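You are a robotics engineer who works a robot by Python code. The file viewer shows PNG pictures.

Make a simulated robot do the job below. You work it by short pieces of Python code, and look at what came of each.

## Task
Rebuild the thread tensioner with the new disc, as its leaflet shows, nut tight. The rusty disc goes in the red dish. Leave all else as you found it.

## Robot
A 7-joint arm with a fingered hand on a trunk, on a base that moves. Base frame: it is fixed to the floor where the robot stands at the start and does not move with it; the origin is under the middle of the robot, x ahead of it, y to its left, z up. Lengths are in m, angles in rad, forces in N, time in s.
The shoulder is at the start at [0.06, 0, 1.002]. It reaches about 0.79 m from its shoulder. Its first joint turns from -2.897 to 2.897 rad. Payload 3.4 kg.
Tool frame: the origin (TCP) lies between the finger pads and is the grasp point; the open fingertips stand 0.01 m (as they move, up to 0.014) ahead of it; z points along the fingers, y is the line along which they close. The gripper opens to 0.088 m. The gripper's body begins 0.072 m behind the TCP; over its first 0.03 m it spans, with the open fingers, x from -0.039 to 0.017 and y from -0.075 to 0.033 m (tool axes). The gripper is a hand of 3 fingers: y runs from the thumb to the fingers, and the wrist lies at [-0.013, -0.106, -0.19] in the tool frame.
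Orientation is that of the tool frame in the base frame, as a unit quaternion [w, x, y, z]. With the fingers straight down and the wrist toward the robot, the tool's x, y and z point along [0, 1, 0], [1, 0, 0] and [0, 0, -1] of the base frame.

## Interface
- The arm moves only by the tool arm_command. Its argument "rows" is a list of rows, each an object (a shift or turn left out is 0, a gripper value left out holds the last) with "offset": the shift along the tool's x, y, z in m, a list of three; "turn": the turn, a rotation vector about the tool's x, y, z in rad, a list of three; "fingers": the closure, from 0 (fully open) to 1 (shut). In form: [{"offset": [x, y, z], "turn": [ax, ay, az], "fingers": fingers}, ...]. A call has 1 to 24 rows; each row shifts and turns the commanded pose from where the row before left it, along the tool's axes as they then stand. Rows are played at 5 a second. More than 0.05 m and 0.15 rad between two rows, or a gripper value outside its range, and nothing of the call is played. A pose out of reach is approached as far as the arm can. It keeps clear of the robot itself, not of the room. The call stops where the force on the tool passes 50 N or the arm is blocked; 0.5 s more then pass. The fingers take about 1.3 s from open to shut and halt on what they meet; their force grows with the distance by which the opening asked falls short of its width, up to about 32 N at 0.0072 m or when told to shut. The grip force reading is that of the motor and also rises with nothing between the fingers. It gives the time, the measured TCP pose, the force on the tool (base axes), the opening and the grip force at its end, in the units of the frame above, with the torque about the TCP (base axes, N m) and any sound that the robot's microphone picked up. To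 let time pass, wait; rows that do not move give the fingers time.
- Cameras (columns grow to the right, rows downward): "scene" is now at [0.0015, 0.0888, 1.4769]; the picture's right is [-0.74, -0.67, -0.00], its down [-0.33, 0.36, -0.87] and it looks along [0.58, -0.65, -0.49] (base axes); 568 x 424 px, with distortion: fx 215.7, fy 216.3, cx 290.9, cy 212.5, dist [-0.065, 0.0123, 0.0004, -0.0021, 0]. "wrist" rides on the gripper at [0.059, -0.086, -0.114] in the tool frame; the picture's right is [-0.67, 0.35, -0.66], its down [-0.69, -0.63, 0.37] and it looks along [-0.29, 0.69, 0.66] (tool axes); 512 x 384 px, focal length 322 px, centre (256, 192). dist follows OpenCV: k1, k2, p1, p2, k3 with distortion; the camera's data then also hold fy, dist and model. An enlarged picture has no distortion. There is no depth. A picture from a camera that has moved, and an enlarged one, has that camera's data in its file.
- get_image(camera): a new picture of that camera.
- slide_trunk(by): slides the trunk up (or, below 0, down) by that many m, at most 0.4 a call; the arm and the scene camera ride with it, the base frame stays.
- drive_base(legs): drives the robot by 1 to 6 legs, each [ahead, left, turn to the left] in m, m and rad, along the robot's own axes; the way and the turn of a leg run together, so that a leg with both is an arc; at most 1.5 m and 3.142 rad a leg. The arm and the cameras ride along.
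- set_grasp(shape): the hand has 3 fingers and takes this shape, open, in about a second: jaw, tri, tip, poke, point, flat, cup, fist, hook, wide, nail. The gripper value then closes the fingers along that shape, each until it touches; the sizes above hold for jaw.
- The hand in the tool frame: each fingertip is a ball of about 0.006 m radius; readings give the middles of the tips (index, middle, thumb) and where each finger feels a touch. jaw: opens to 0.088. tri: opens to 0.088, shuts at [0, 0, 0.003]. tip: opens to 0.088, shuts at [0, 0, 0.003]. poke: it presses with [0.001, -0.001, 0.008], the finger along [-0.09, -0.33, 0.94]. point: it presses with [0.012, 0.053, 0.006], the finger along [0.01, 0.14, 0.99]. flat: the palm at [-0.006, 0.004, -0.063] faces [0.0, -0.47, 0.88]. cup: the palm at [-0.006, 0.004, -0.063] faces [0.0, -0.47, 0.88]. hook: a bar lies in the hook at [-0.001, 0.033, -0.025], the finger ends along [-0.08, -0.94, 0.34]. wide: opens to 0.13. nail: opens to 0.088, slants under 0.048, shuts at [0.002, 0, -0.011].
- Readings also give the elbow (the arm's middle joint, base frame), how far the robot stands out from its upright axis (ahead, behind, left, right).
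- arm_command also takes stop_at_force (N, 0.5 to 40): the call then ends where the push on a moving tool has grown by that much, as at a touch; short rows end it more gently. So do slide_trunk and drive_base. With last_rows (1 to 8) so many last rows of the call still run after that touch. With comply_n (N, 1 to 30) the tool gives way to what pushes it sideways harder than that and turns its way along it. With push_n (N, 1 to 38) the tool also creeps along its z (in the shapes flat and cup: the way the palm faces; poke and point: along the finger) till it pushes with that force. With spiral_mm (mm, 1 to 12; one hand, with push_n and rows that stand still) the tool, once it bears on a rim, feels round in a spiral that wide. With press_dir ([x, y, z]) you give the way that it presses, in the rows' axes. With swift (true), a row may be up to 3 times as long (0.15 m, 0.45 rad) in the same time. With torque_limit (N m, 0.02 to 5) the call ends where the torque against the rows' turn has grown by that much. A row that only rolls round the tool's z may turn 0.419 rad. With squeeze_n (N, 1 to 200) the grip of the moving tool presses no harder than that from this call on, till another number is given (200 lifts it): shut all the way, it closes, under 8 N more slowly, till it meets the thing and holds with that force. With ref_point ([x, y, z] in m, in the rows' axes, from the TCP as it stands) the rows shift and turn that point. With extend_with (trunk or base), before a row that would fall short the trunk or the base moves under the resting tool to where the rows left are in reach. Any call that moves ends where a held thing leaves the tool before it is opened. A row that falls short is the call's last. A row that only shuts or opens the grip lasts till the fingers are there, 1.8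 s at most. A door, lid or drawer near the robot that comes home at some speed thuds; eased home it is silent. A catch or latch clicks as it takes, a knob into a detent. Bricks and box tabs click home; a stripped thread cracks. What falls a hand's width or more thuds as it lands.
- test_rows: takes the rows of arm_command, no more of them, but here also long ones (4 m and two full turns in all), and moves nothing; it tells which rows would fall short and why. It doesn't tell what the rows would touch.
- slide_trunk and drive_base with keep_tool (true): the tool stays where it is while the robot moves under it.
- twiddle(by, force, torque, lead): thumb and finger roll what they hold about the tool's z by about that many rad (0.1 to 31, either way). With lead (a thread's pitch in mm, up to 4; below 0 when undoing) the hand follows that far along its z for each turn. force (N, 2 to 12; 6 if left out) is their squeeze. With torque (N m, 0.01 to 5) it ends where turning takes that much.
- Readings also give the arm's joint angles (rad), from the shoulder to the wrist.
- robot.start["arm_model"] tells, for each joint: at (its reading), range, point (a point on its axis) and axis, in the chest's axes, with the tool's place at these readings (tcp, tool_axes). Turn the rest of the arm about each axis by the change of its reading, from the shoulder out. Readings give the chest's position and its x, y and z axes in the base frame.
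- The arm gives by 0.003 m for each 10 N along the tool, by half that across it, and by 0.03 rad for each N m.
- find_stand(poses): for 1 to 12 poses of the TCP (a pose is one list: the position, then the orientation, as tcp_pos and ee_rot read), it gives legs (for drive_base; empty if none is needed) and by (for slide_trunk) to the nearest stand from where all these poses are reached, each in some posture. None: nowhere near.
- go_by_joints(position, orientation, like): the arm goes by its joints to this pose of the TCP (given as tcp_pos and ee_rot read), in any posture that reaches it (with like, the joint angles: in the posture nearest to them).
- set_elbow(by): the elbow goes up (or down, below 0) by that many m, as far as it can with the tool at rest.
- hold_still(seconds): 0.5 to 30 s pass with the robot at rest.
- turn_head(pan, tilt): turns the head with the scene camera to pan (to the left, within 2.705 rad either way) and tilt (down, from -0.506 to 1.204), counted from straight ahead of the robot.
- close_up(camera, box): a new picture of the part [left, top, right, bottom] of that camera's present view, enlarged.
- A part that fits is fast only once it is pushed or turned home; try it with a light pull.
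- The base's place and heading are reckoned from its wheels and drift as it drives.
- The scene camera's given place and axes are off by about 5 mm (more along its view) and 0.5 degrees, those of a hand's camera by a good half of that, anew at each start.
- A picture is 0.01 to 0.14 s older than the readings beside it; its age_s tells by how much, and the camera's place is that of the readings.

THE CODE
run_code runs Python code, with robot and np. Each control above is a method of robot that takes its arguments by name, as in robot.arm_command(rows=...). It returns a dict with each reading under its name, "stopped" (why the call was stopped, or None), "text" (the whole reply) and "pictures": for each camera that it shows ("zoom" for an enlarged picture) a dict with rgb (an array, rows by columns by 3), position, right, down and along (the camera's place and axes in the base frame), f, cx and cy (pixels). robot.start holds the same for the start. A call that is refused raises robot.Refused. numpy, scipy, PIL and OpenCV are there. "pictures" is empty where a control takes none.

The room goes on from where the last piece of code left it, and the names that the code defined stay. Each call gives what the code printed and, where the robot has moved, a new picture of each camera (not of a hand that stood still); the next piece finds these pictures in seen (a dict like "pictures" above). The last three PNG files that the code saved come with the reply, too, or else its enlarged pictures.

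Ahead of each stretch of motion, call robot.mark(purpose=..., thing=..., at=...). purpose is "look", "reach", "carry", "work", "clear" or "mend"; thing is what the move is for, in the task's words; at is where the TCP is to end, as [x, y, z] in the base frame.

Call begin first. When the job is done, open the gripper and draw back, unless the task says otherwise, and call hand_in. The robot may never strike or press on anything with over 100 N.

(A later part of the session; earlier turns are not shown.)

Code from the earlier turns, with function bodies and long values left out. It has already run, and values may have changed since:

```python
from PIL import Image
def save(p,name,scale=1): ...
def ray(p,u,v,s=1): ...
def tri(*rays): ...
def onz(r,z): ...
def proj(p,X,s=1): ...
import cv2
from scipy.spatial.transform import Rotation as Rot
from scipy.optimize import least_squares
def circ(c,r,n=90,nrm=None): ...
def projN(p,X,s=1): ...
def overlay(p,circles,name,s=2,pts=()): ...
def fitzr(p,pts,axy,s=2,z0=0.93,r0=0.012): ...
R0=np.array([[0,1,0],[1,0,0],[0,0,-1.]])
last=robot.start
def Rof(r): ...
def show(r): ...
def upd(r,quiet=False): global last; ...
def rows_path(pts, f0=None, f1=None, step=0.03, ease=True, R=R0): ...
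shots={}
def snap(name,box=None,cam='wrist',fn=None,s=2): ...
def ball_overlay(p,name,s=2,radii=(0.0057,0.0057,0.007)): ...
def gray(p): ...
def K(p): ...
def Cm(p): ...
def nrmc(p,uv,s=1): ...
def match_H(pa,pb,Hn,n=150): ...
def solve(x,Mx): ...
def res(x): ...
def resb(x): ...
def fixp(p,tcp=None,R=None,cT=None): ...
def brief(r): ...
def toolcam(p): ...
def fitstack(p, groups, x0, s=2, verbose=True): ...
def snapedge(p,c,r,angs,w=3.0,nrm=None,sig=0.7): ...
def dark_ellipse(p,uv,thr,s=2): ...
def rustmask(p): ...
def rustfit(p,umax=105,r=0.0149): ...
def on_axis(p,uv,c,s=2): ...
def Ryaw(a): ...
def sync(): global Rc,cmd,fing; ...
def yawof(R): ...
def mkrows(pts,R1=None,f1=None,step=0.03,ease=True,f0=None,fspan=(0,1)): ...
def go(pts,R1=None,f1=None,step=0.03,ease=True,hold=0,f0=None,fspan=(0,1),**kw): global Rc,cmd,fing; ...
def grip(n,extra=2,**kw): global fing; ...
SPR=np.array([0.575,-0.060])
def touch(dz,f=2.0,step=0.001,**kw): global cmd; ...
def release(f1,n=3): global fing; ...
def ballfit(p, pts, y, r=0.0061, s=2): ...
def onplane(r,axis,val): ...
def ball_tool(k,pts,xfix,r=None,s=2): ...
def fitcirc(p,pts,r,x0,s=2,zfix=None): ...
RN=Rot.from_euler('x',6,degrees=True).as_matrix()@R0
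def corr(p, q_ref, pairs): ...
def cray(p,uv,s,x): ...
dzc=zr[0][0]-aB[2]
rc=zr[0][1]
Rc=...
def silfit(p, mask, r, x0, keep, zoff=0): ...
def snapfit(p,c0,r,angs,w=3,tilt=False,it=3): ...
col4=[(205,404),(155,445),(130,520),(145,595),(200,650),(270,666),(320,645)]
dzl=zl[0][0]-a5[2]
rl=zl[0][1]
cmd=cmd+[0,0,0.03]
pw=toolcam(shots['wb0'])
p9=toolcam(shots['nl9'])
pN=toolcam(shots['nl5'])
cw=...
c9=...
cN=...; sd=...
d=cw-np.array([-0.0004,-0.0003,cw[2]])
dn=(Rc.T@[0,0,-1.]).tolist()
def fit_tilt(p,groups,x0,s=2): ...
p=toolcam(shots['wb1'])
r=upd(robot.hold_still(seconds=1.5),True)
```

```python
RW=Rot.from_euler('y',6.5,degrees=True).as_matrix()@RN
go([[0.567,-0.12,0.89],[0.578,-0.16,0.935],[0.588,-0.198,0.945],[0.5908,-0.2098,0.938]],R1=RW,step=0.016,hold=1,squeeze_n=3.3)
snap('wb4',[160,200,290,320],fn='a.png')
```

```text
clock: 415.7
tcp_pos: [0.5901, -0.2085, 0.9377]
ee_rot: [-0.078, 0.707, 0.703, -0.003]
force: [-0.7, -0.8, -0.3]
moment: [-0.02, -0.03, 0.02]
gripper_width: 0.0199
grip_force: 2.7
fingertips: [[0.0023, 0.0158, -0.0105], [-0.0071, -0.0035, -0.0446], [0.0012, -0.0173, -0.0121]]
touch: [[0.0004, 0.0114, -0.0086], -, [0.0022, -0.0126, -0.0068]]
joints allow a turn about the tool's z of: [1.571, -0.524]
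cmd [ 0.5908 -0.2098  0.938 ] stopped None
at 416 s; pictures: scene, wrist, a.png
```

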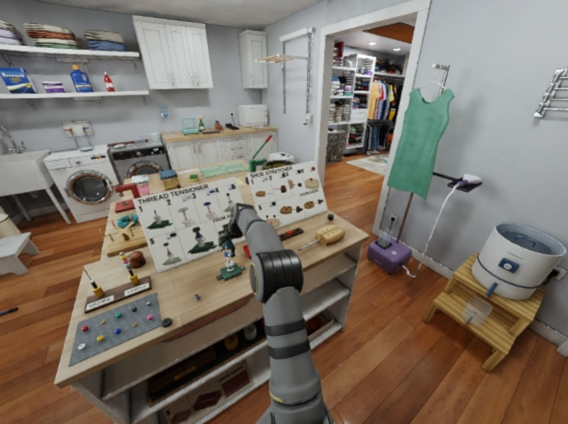

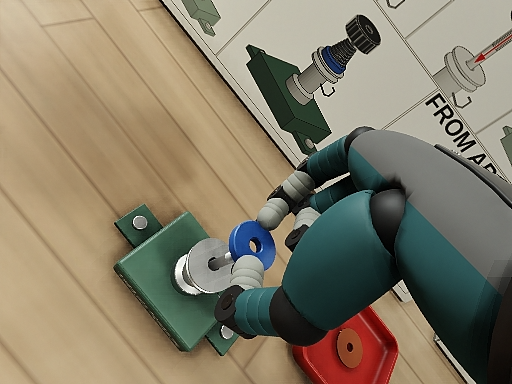

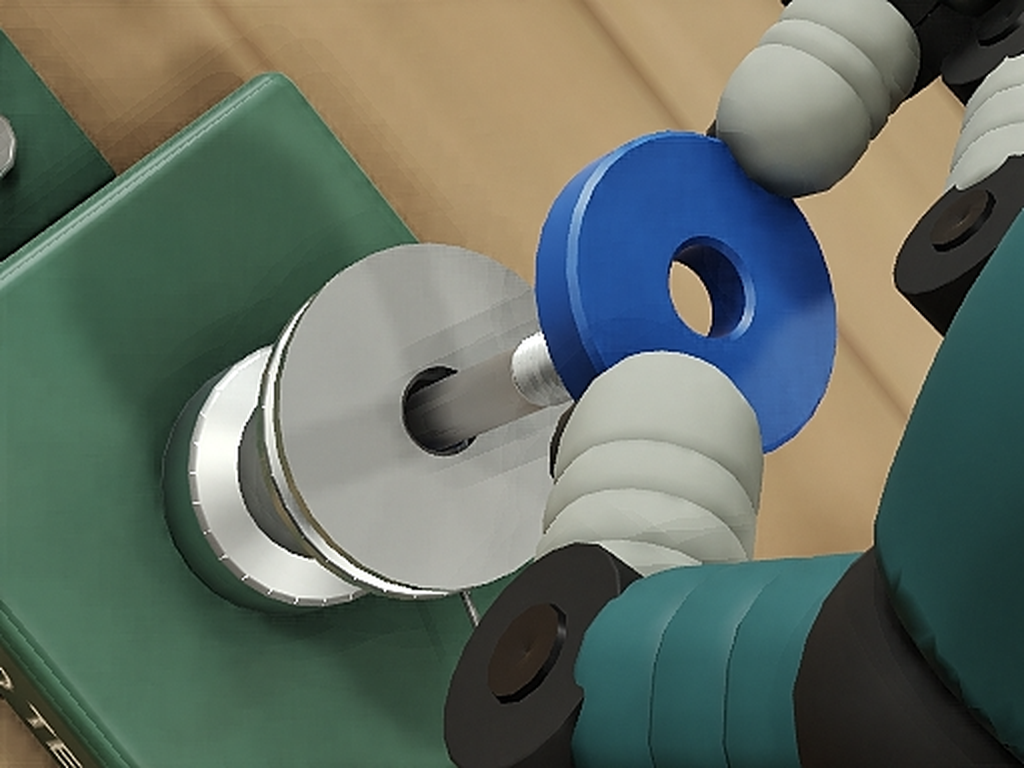

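```python
p=toolcam(shots['wb4'])
W=fit_tilt(p,[(0,0.012,[(675,131),(620,150),(582,195),(566,260),(575,325),(597,375),(765,453),(812,415),(836,330),(826,260),(795,200)]),(-0.0037,0.012,[(570,182),(540,240),(538,310),(555,365),(575,400)])],[0,0,0.008]); print('washer',W)
col=[(262,348),(215,385),(190,455),(200,530),(250,585),(315,606),(355,598)]
thr=[(525,340),(511,365),(517,390),(535,405)]
D=fit_tilt(p,[(0,0.015,[(425,243),(355,262),(303,320),(281,405),(298,490),(355,558),(440,590),(510,575),(525,283),(480,253)])],[0,0,-.035]); print('disc',D)
print('disc level',fitcirc(p,[(425,243),(355,262),(303,320),(281,405),(298,490),(355,558),(440,590),(510,575),(525,283),(480,253)],0.015,[0,0,-.035]))
a=fitstack(p,[(-0.0138,0.003,thr),(dzc,rc,col)],[0,0,0]); print(a,a+cmd)
a_=fitstack(toolcam(shots['nd4']),[(-0.0138,0.003,[(492,352),(478,380),(485,405),(505,421)]),(dzc,rc,col4)],[0,0,0])
print('lower',fitzr(p,[(290,325),(264,400),(272,480),(320,550),(400,595)],a,z0=-.04))
overlay(p,[(a+[0,0,dzl],rl),(a+[0,0,dzc],rc),(a,0.002,(0,255,0)),(a+[0,0,-0.0138],0.003,(0,255,0)),(a+[0,0,-0.0318],0.015,(255,0,0)),(np.r_[a[:2],W[0][2]],0.003,(0,255,0))],'a.png')
```

```text
washer (array([ 0.0004, -0.0006,  0.0079,  0.0621, -0.0515]), np.float64(0.59))
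disc (array([-0.0005, -0.0005, -0.0345,  0.0261, -0.0271]), np.float64(0.75))
disc level (array([-0.0001, -0.0009, -0.0356]), np.float64(1.1))
fit [-0.0008 -0.0007 -0.0017] rms mm 0.076
[-0.0008 -0.0007 -0.0017] [ 0.59   -0.2105  0.9363]
fit [-0.0005  0.0003 -0.0043] rms mm 0.103
lower (array([-0.0382,  0.0148]), np.float64(0.00021697614787121768))
at 416 s; pictures: a.png
```

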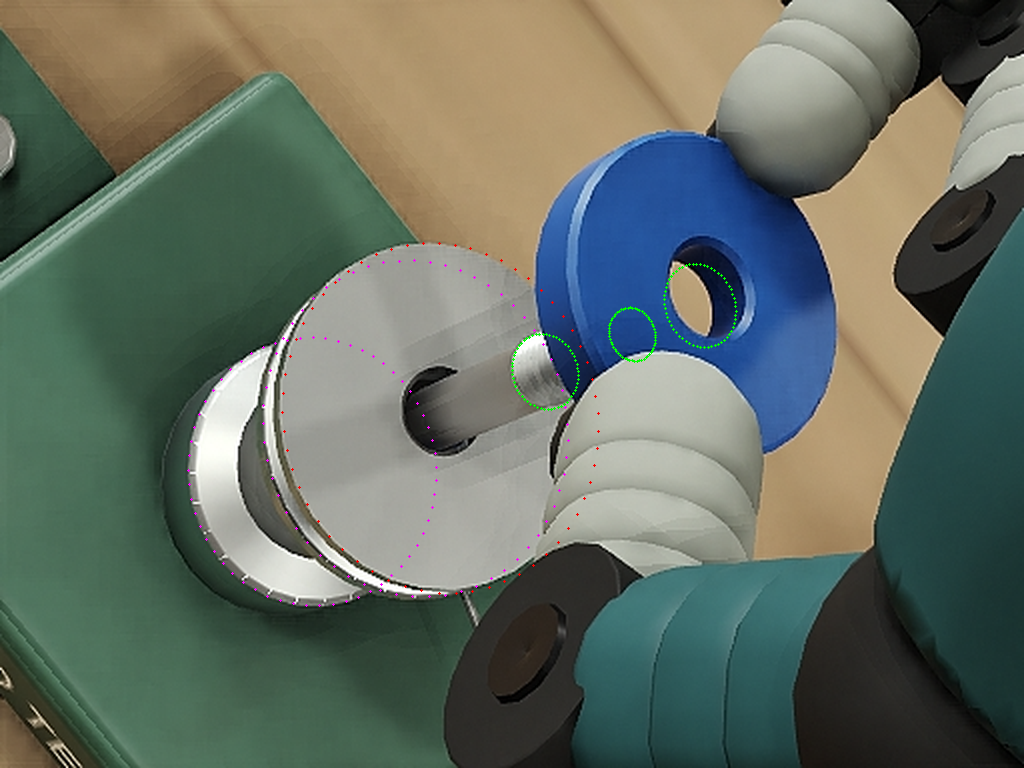

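```python
RW2=Rot.from_euler('y',3.2,degrees=True).as_matrix()@RN
go([cmd+[-0.0006,-0.0002,-0.002]],R1=RW2)
r=touch(0.014,1.6,step=0.001)
snap('wb5',[190,180,320,300],fn='a.png')
```

```text
clock: 416.3
tcp_pos: [0.5906, -0.2099, 0.9362]
ee_rot: [-0.058, 0.706, 0.705, 0.015]
force: [-0.2, 0.4, 1.3]
moment: [-0.02, 0.01, 0.04]
gripper_width: 0.0199
grip_force: 3.1
fingertips: [[0.0023, 0.0158, -0.0105], [-0.0071, -0.0035, -0.0446], [0.0012, -0.0173, -0.0121]]
touch: [[0.0005, 0.0108, -0.0082], -, [0.0033, -0.0134, -0.0067]]
joints allow a turn about the tool's z of: [1.571, -0.698]
cmd [ 0.5902 -0.21    0.936 ] stopped None
clock: 418.3
tcp_pos: [0.5906, -0.209, 0.9311]
ee_rot: [-0.058, 0.706, 0.705, 0.015]
force: [-0.1, 0.1, 0.2]
moment: [-0.01, 0.02, -0.02]
gripper_width: 0.0175
grip_force: 2.9
fingertips: [[0.0021, 0.0139, -0.0115], [-0.0071, -0.0035, -0.0446], [0.0018, -0.0156, -0.0111]]
touch: [[0.0016, 0.0099, -0.0092], -, [0.0013, -0.012, -0.006]]
joints allow a turn about the tool's z of: [1.571, -0.698]
stopped in row 8: the force on the tool changed by as much as was asked; the commanded pose now lies on the row's line, as far along as the tool got
cmd [ 0.5902 -0.21    0.9311] stopped stopped in row 8: the force on the tool changed by as much as was asked; the commanded pose now lies on the row's line, as far along as the tool got
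at 418 s; pictures: scene, wrist, a.png
```

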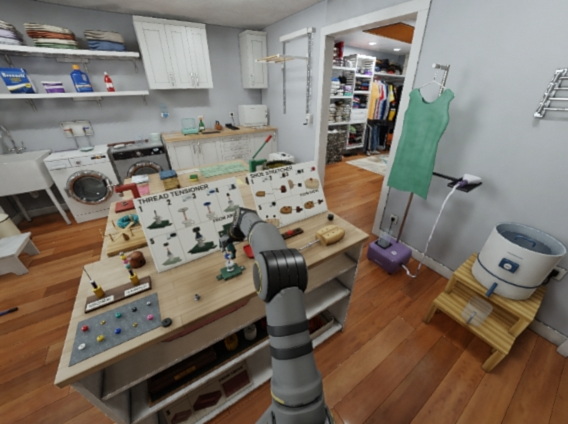

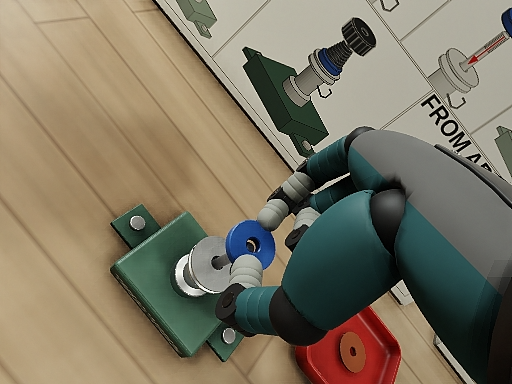

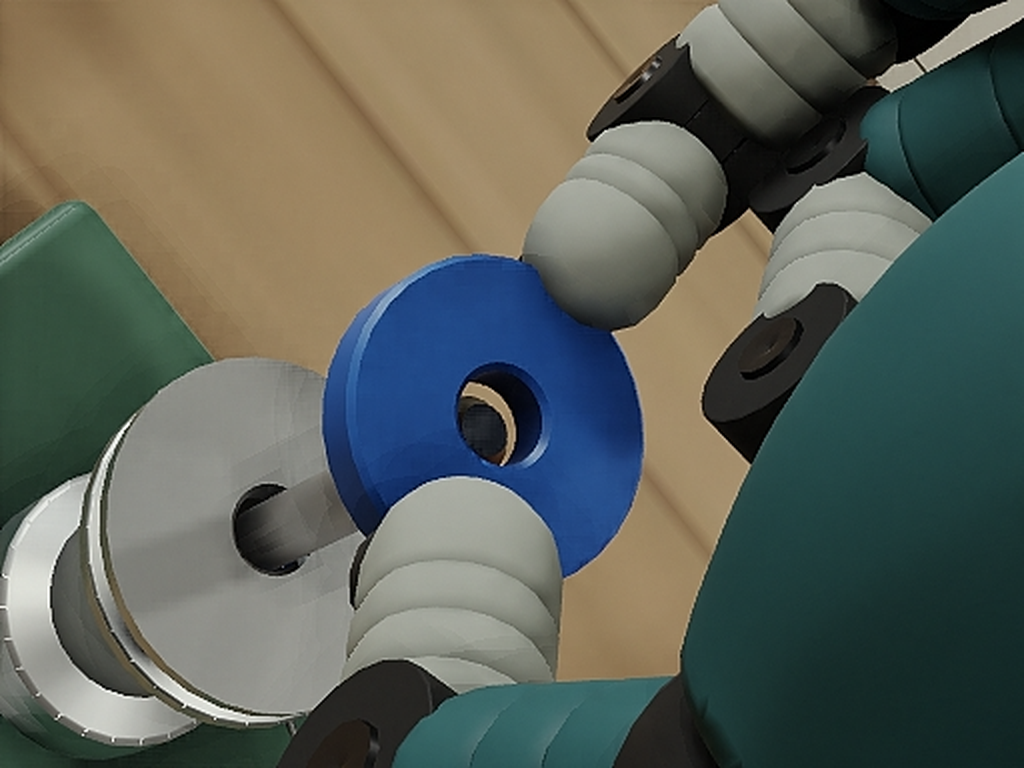

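```python
p=toolcam(shots['wb5'])
W=fit_tilt(p,[(0,0.012,[(490,254),(420,268),(370,315),(346,390),(355,460),(380,505),(565,577),(615,535),(643,450),(635,380),(612,335)]),(-0.0037,0.012,[(355,315),(324,390),(330,465),(362,530)])],[0,0,0.008]); print('washer',W)
col=[(80,477),(30,515),(3,590),(15,665),(65,720),(135,743),(190,728)]
a=fitstack(p,[(0,0,[(482,428)]),(dzc,rc,col)],[0,0,0]); print(a,a+cmd)
print(fitstack(p,[(-0.0318,0.015,[(250,358),(180,378),(128,440),(106,520),(125,610),(185,682),(270,714),(322,375)]),(dzc,rc,col)],[0,0,0]))
c=W[0][:3]; n=np.r_[W[0][3:],1]; n/=np.linalg.norm(n)
print('bottom hole centre',c-0.0041*n)
im=np.array(Image.fromarray(p['rgb']).resize((1024,768),Image.LANCZOS))
for P,colr in[(circ(c+0.0004*n,0.0038,60,n),(255,0,255)),(circ(c-0.0041*n,0.0034,60,n),(255,255,0)),(circ(a,0.002,60),(0,255,0)),(circ(a-[0,0,0.0015],0.003,60),(0,255,0))]:
    for u,v in projN(p,P,2): cv2.circle(im,(int(u),int(v)),1,colr,-1)
Image.fromarray(im[230:600,300:680]).resize((1140,1110),Image.LANCZOS).save('a.png')
```

```text
washer (array([-0.0011,  0.0008,  0.0086, -0.0865,  0.0447]), np.float64(0.83))
fit [ 0.0002 -0.0004  0.0039] rms mm 0.091
[ 0.0002 -0.0004  0.0039] [ 0.5904 -0.2104  0.935 ]
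fit [ 0.0001 -0.0002  0.0037] rms mm 0.183
[ 0.0001 -0.0002  0.0037]
bottom hole centre [-0.0007  0.0006  0.0045]
at 418 s; pictures: a.png
```

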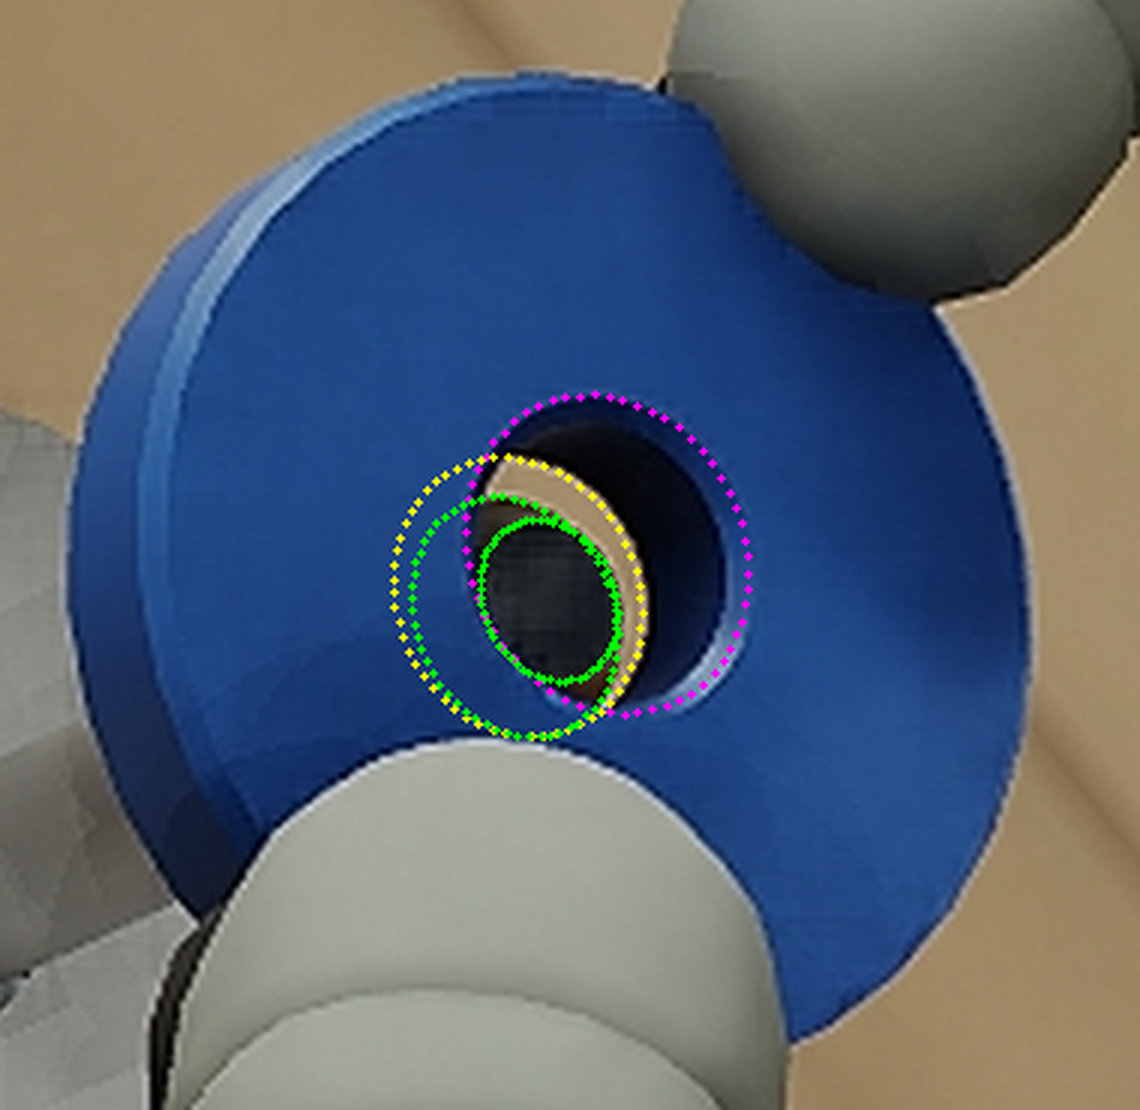

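```python
RW3=Rot.from_euler('y',5.5,degrees=True).as_matrix()@RN
cmd[2]=0.9311
go([cmd+[0.0000,-0.0007,0.0]],R1=RW3)
snap('wb6',[190,180,320,300],fn='b.png')
r=touch(0.004,2.2,step=0.0008)
snap('wb7',[190,180,320,300],fn='a.png')
```

```text
clock: 419.0
tcp_pos: [0.5908, -0.2095, 0.9308]
ee_rot: [-0.072, 0.706, 0.704, 0.003]
force: [-0.1, -0.1, 0.0]
moment: [-0.04, 0.0, 0.03]
gripper_width: 0.0175
grip_force: 3.0
fingertips: [[0.0021, 0.0139, -0.0115], [-0.0071, -0.0035, -0.0446], [0.0018, -0.0156, -0.0111]]
touch: [[0.001, 0.0103, -0.0092], -, [0.0017, -0.0117, -0.0061]]
joints allow a turn about the tool's z of: [1.571, -0.524]
cmd [ 0.5902 -0.2107  0.9311] stopped None
clock: 420.4
tcp_pos: [0.5907, -0.2092, 0.9271]
ee_rot: [-0.072, 0.706, 0.704, 0.003]
force: [0.1, -0.1, 1.0]
moment: [0.05, -0.02, 0.0]
gripper_width: 0.0175
grip_force: 2.7
fingertips: [[0.0021, 0.0139, -0.0115], [-0.0071, -0.0035, -0.0446], [0.0018, -0.0156, -0.0111]]
touch: [[0.0004, 0.0102, -0.0092], -, [0.001, -0.0121, -0.0064]]
joints allow a turn about the tool's z of: [1.571, -0.524]
cmd [ 0.5902 -0.2107  0.9271] stopped None
at 420 s; pictures: scene, wrist, b.png, a.png
```

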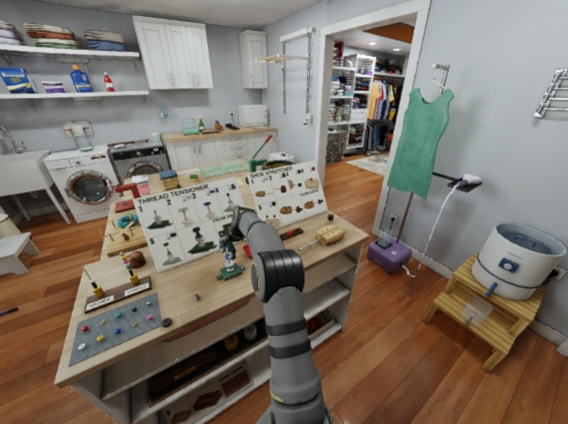

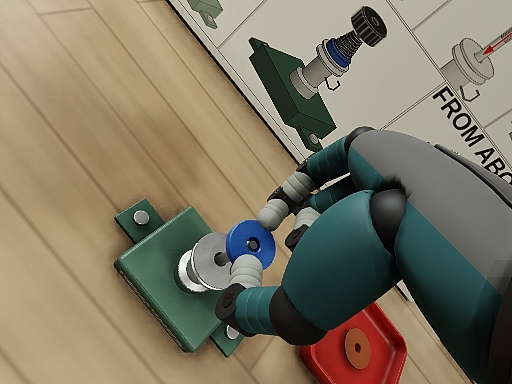

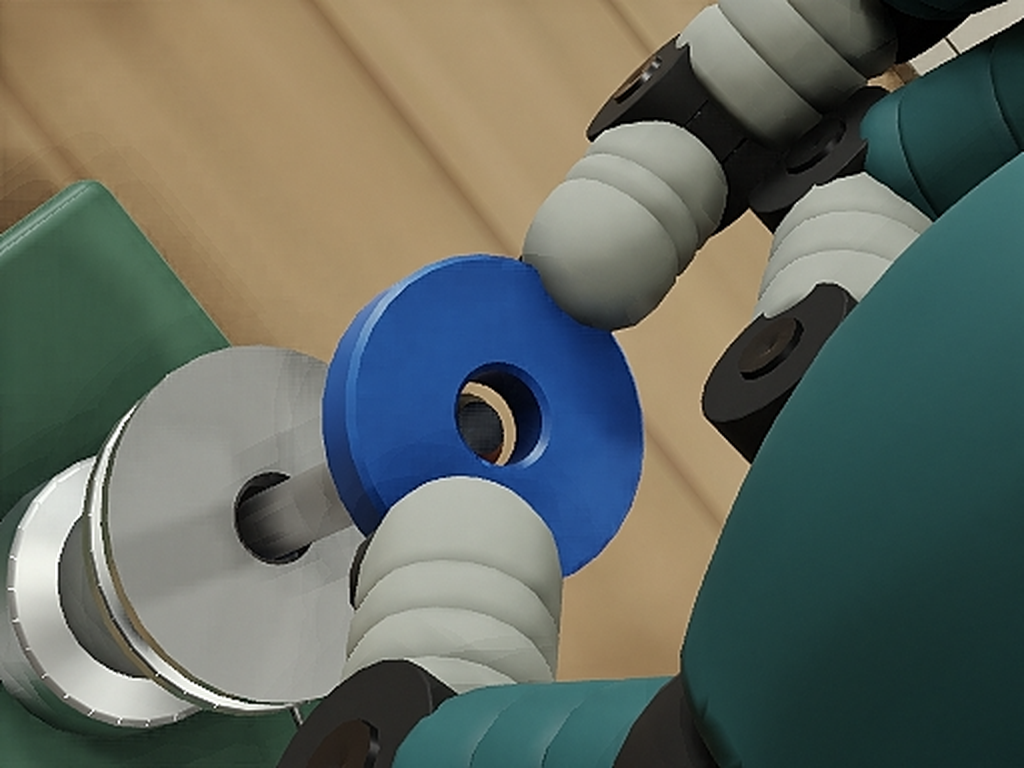

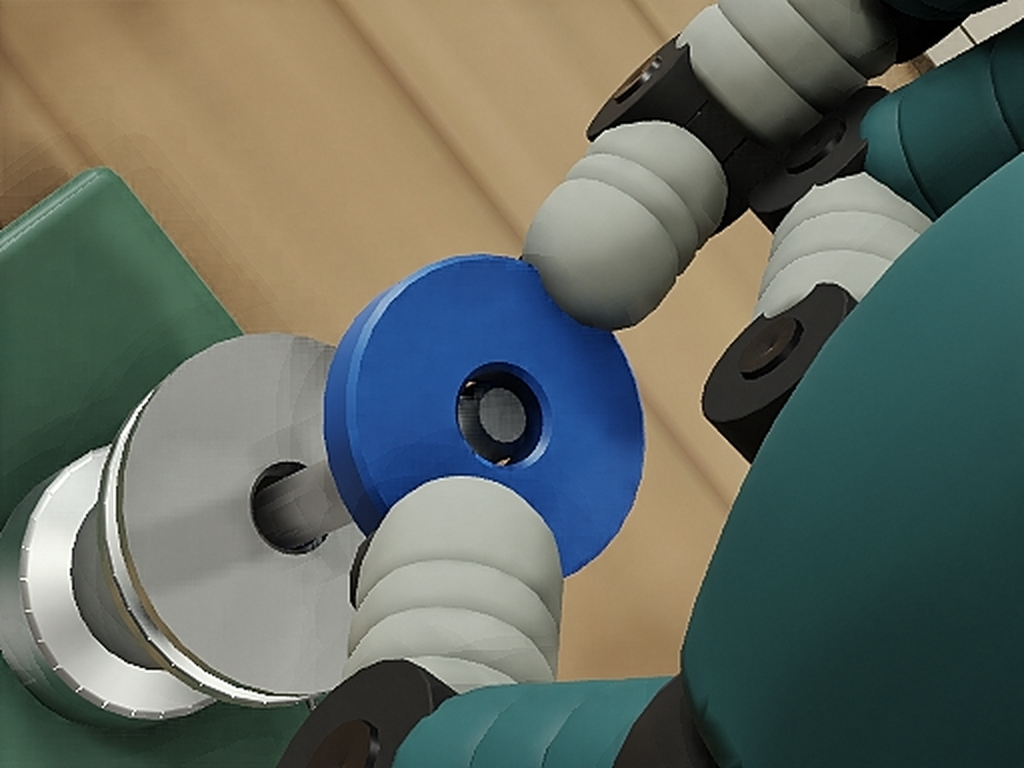

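```python
r=go([cmd+[0.0003,0.0003,-0.005],cmd+[0.0003,0.0003,-0.024]],step=0.003,ease=False,stop_at_force=2.5)
if not r['stopped']: r=touch(0.008,1.8)
snap('wb8',[190,180,320,300],fn='a.png')
```

```text
clock: 422.7
tcp_pos: [0.59, -0.2102, 0.9046]
ee_rot: [-0.072, 0.706, 0.704, 0.003]
force: [-0.2, 0.1, 0.0]
moment: [0.02, 0.0, -0.01]
gripper_width: 0.0175
grip_force: 2.9
fingertips: [[0.0021, 0.0139, -0.0115], [-0.0071, -0.0035, -0.0446], [0.0018, -0.0156, -0.0111]]
touch: [[0.0008, 0.01, -0.0083], -, [0.0009, -0.0118, -0.0048]]
joints allow a turn about the tool's z of: [1.571, -0.698]
cmd [ 0.5905 -0.2104  0.9031] stopped None
clock: 424.4
tcp_pos: [0.5908, -0.2113, 0.8991]
ee_rot: [-0.072, 0.706, 0.704, 0.003]
force: [0.4, -0.7, 1.0]
moment: [0.02, 0.01, 0.01]
gripper_width: 0.0176
grip_force: 2.8
fingertips: [[0.0021, 0.0139, -0.0115], [-0.0071, -0.0035, -0.0446], [0.0009, -0.0165, -0.0122]]
touch: [[0.0003, 0.0101, -0.0088], -, [0.0022, -0.0117, -0.0066]]
joints allow a turn about the tool's z of: [1.571, -0.698]
stopped in row 6: the force on the tool changed by as much as was asked; the commanded pose now lies on the row's line, as far along as the tool got
cmd [ 0.5905 -0.2104  0.8991] stopped stopped in row 6: the force on the tool changed by as much as was asked; the commanded pose now lies on the row's line, as far along as the tool got
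at 424 s; pictures: scene, wrist, a.png
```

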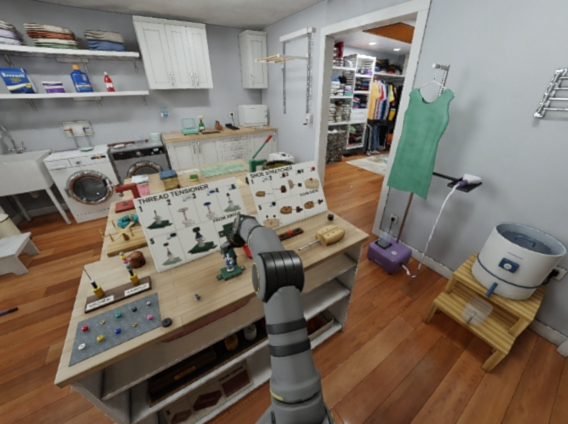

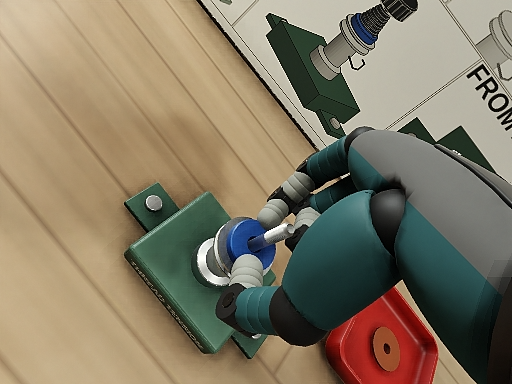

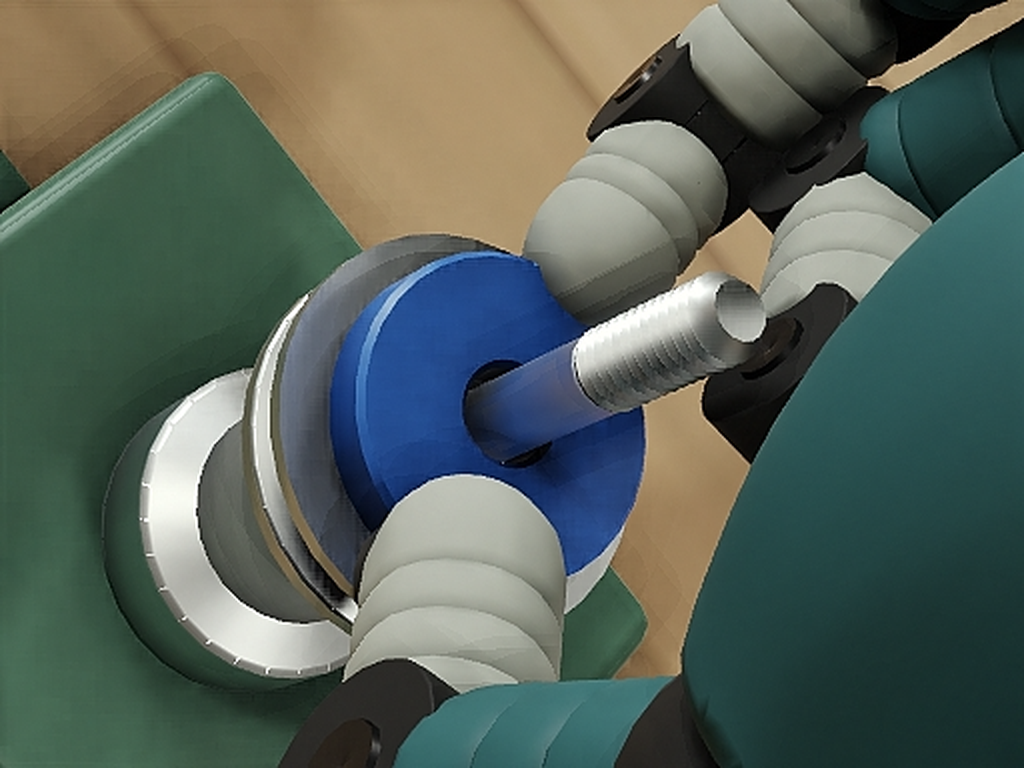

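```python
robot.mark(purpose='clear',thing='blue washer',at=[0.5905,-0.2104,0.928])
r=upd(robot.arm_command(rows=[{'fingers':0.64}]),True); fing=0.64
snap('wb9',[190,180,320,300],fn='b.png')
cmd[2]=0.8985
rows=mkrows([cmd+[0,0,0.03]],step=0.012,ease=False); cmd=cmd+[0,0,0.03]
r=upd(robot.arm_command(rows=rows),True)
robot.mark(purpose='reach',thing='spring',at=[SPR[0],SPR[1],0.8615])
go([[0.588,-0.19,0.938],[0.58,-0.12,0.92],[SPR[0],SPR[1],0.893]],R1=R0,f1=0.3,step=0.025)
r=upd(robot.set_grasp(shape='tri'),True); fing=0
go([[SPR[0],SPR[1]-0.0005,0.866]],f1=0.62,step=0.006,fspan=(0,0.9),hold=1)
snap('sb0',[190,200,300,300],fn='a.png')
```

```text
clock: 429.2
tcp_pos: [0.5749, -0.0598, 0.8953]
ee_rot: [0.0, 0.708, 0.707, -0.001]
force: [0.2, -0.1, -0.1]
moment: [0.04, -0.02, 0.04]
gripper_width: 0.0615
grip_force: 0.1
fingertips: [[0.0002, 0.0368, -0.0033], [-0.0074, -0.0032, -0.0398], [0.0005, -0.0364, -0.0033]]
joints allow a turn about the tool's z of: [2.094, -1.745]
cmd [ 0.575 -0.06   0.893] stopped None
clock: 432.2
tcp_pos: [0.5747, -0.0587, 0.8679]
ee_rot: [-0.001, 0.708, 0.707, -0.002]
force: [0.1, -0.4, -0.7]
moment: [0.0, -0.01, -0.03]
gripper_width: 0.0326
grip_force: 0.2
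fingertips: [[0.0074, 0.0219, 0.0038], [-0.0084, 0.0233, 0.0022], [0.0, -0.0231, 0.0021]]
joints allow a turn about the tool's z of: [2.094, -1.745]
cmd [ 0.575  -0.0605  0.866 ] stopped None
at 432 s; pictures: scene, wrist, b.png, a.png
```

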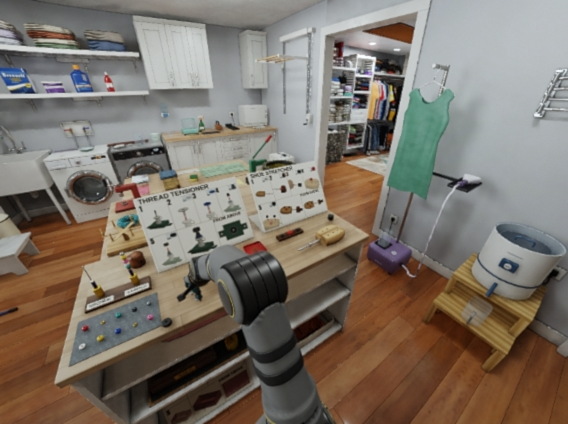

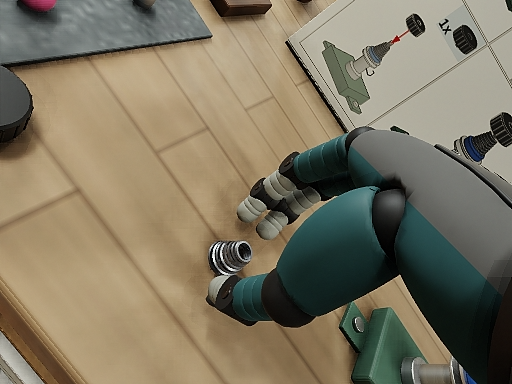

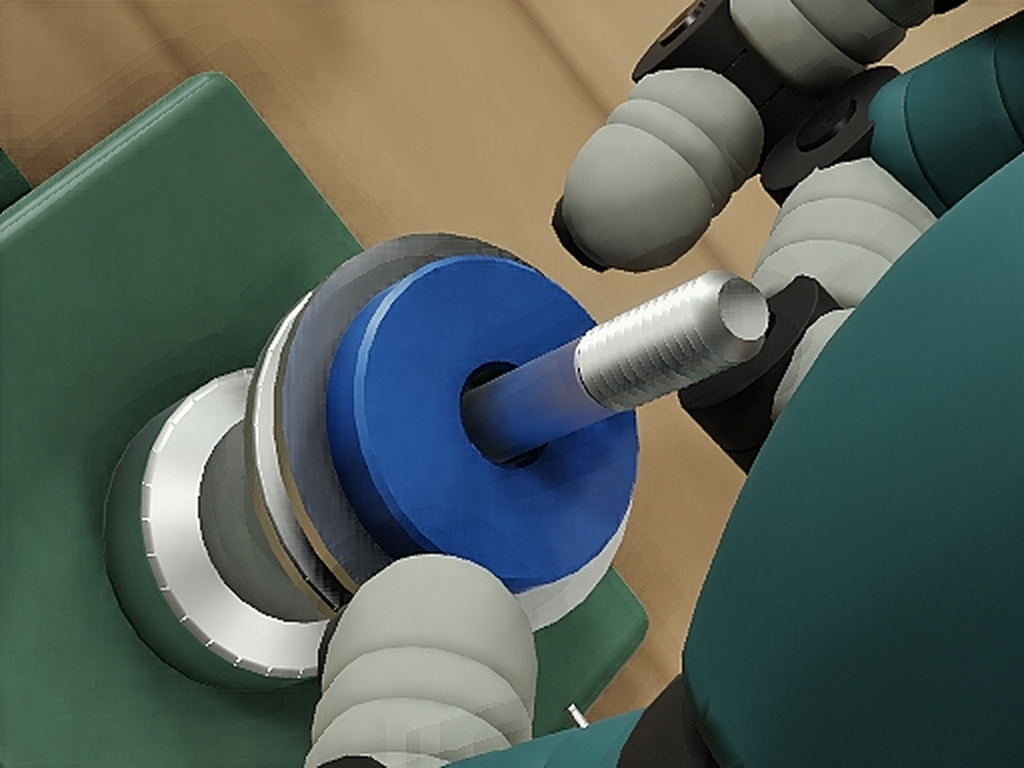

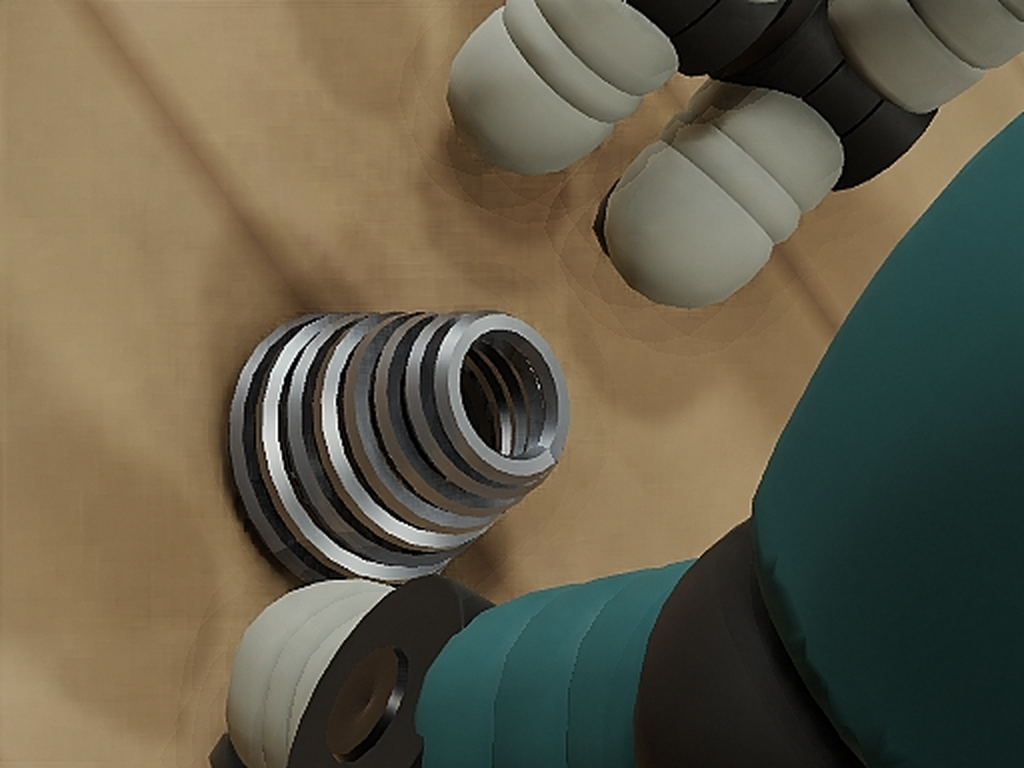

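```python
s5=fitstack(toolcam(shots['sp5']),[(0,0,[(584,372)]),(-0.017,0.0095,[(380,297),(330,330),(302,400),(310,475),(345,535)])],[0,0,0.006])
sb=fitstack(toolcam(shots['sb0']),[(0,0,[(506,394)]),(-0.017,0.0095,[(305,316),(257,350),(230,420),(238,490),(272,552)])],[0,0,0.002])
print(sb-s5)
print(onz(ray(toolcam(shots['sp5']),584,372,2),0.0064),onz(ray(toolcam(shots['sb0']),506,394,2),0.0064-0.0052))
snap('nutw',[0,55,85,150],fn='a.png')
```

```text
fit [ 0.002  -0.0028  0.0026] rms mm 0.049
fit [ 0.0007 -0.0013 -0.0027] rms mm 0.054
[-0.0013  0.0015 -0.0053]
[-0.001  -0.0008  0.0064] [-0.0022  0.0006  0.0012]
at 432 s; pictures: a.png
```

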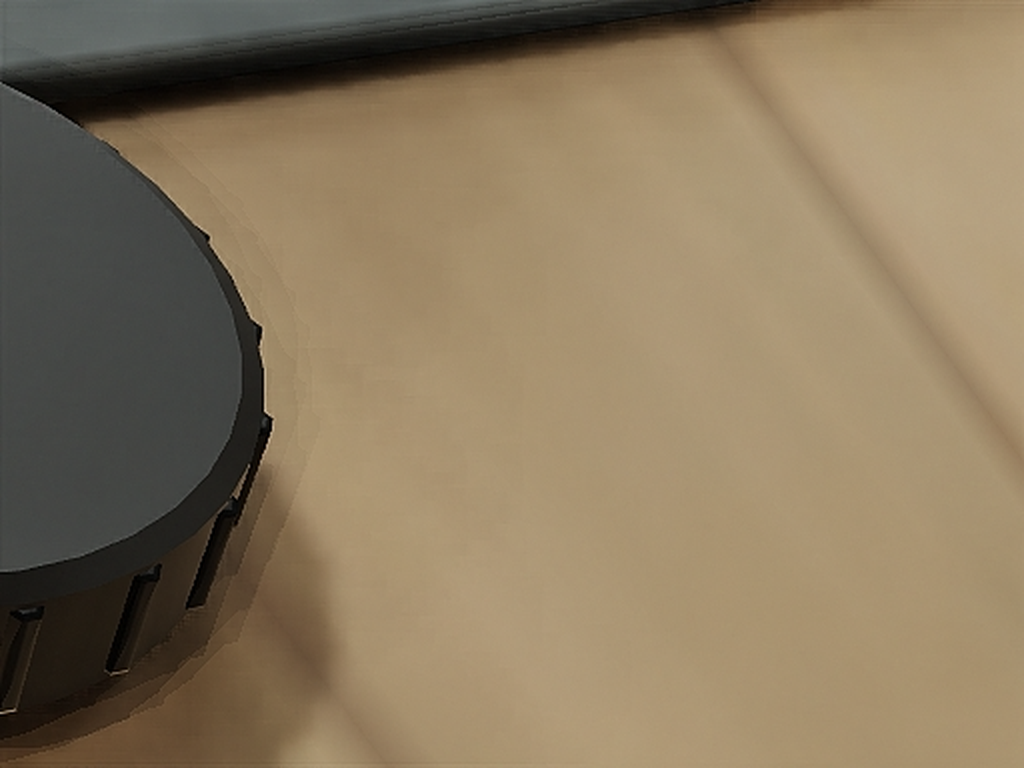

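```python
go([cmd+[-0.0013,0.0013,-0.0052]],step=0.004)
grip(3.5,extra=4); snap('sb1',[190,200,300,300],fn='b.png')
ok=all(t is not None for t in last.get('touch',[None])) ; print(last.get('touch'))
robot.mark(purpose='carry',thing='spring',at=[0.591,-0.2095,0.921])
go([cmd+[0,0,0.015]],step=0.008); snap('sb2',[190,200,300,300],fn='a.png')
```

```text
clock: 433.1
tcp_pos: [0.5747, -0.058, 0.8625]
ee_rot: [0.0, 0.708, 0.706, -0.001]
force: [0.2, 0.6, -1.3]
moment: [0.0, -0.01, 0.01]
gripper_width: 0.0335
grip_force: 0.1
fingertips: [[0.007, 0.0237, 0.0038], [-0.0084, 0.0233, 0.0022], [0.0, -0.0231, 0.0021]]
joints allow a turn about the tool's z of: [2.269, -1.745]
cmd [ 0.5737 -0.0592  0.8608] stopped None
clock: 435.1
tcp_pos: [0.5745, -0.0579, 0.8626]
ee_rot: [0.0, 0.708, 0.707, -0.001]
force: [-0.1, -0.1, 1.5]
mean force: [-0.02, -0.02, 0.27]
moment: [0.0, 0.01, 0.02]
gripper_width: 0.0067
grip_force: 4.2
fingertips: [[0.0068, 0.0061, 0.0041], [-0.0082, 0.0104, 0.0049], [-0.0006, -0.0139, 0.0034]]
touch: [[0.0033, 0.0027, 0.0053], [-0.0044, 0.0064, 0.0059], [-0.0007, -0.0077, 0.0042]]
joints allow a turn about the tool's z of: [2.269, -1.745]
cmd [ 0.5737 -0.0592  0.8608] stopped None
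[[0.0033, 0.0027, 0.0053], [-0.0044, 0.0064, 0.0059], [-0.0007, -0.0077, 0.0042]]
clock: 436.1
tcp_pos: [0.5731, -0.0586, 0.878]
ee_rot: [0.0, 0.708, 0.707, -0.001]
force: [-0.7, 0.4, 0.5]
moment: [-0.01, -0.01, 0.0]
gripper_width: 0.0066
grip_force: 3.2
fingertips: [[0.0068, 0.0061, 0.0041], [-0.0076, 0.009, 0.0037], [-0.0006, -0.0139, 0.0034]]
touch: [[0.004, 0.0028, 0.005], [-0.0055, 0.0069, 0.0045], [0.0003, -0.0076, 0.0041]]
joints allow a turn about the tool's z of: [2.094, -1.745]
cmd [ 0.5737 -0.0592  0.8758] stopped None
at 436 s; pictures: scene, wrist, b.png, a.png
```

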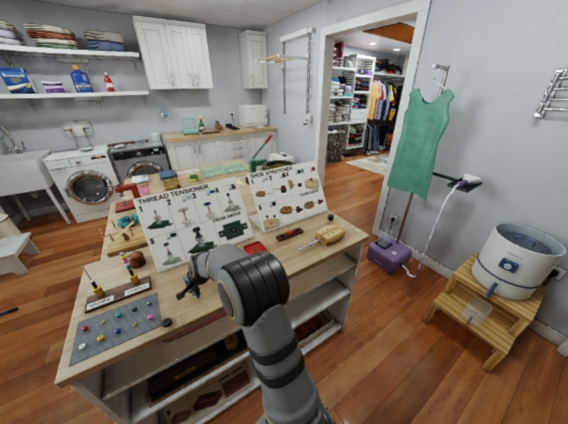

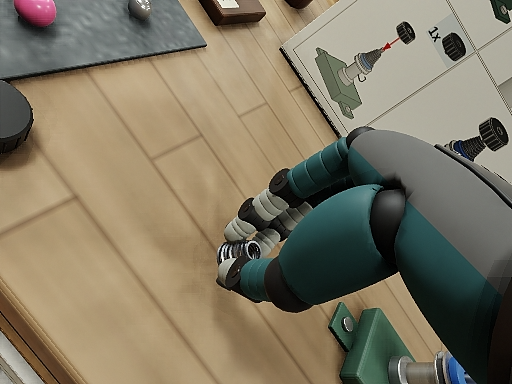

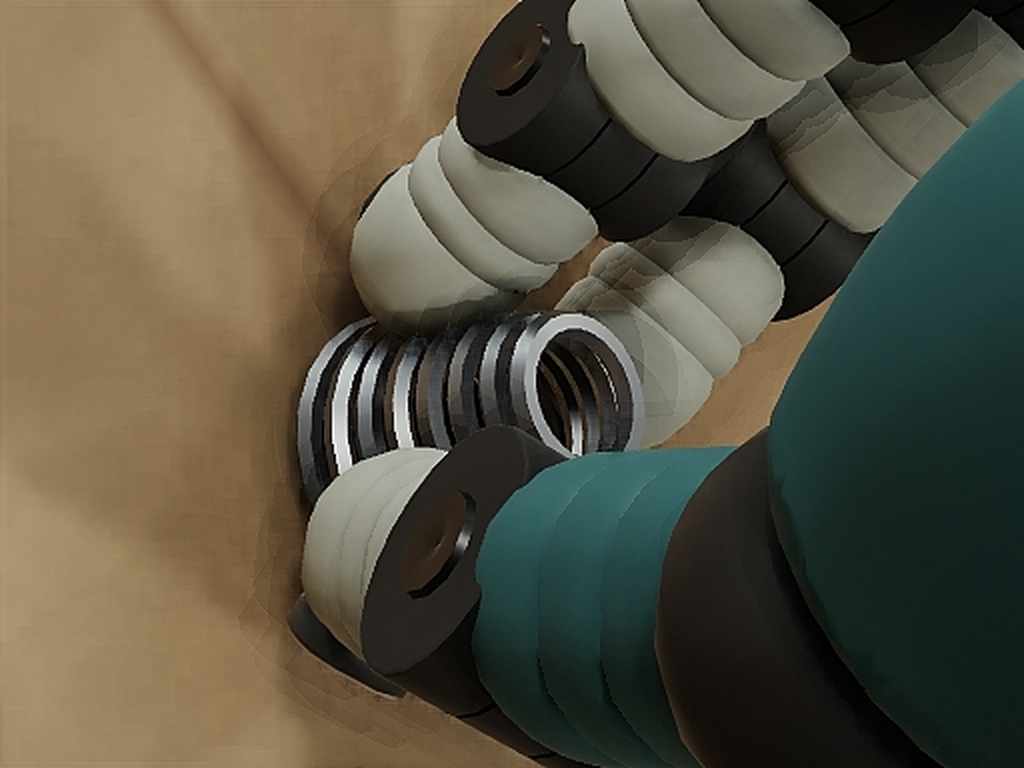

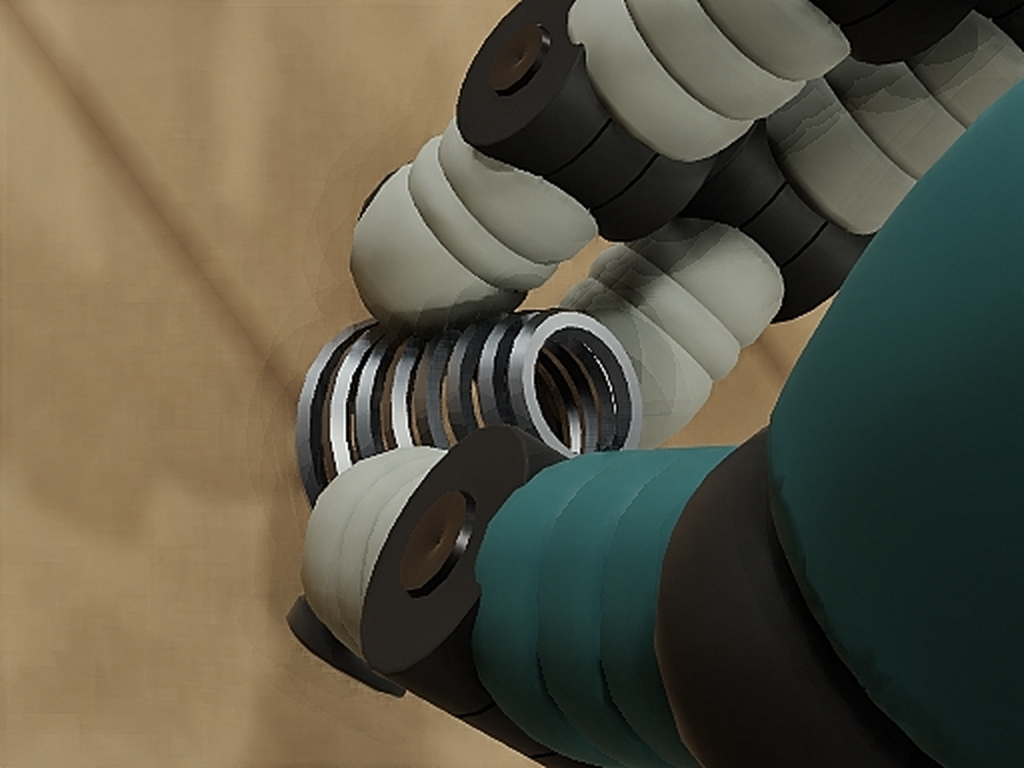

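```python
go([[0.575,-0.07,0.905],[0.583,-0.14,0.952],[0.590,-0.195,0.96],[0.5918,-0.2090,0.952]],step=0.022,hold=1)
snap('sb3',[160,210,290,320],fn='a.png')
```

```text
clock: 439.3
tcp_pos: [0.5909, -0.2075, 0.9541]
ee_rot: [-0.001, 0.708, 0.707, -0.002]
force: [-0.3, 0.6, -0.4]
moment: [-0.02, 0.01, -0.01]
gripper_width: 0.007
grip_force: 3.5
fingertips: [[0.0079, 0.006, 0.0042], [-0.0079, 0.0094, 0.0032], [-0.0006, -0.0139, 0.0034]]
touch: [[0.0055, 0.0027, 0.0048], [-0.0054, 0.0059, 0.0059], [0.0005, -0.009, 0.0047]]
joints allow a turn about the tool's z of: [1.745, -0.698]
cmd [ 0.5918 -0.209   0.952 ] stopped None
at 439 s; pictures: scene, wrist, a.png
```

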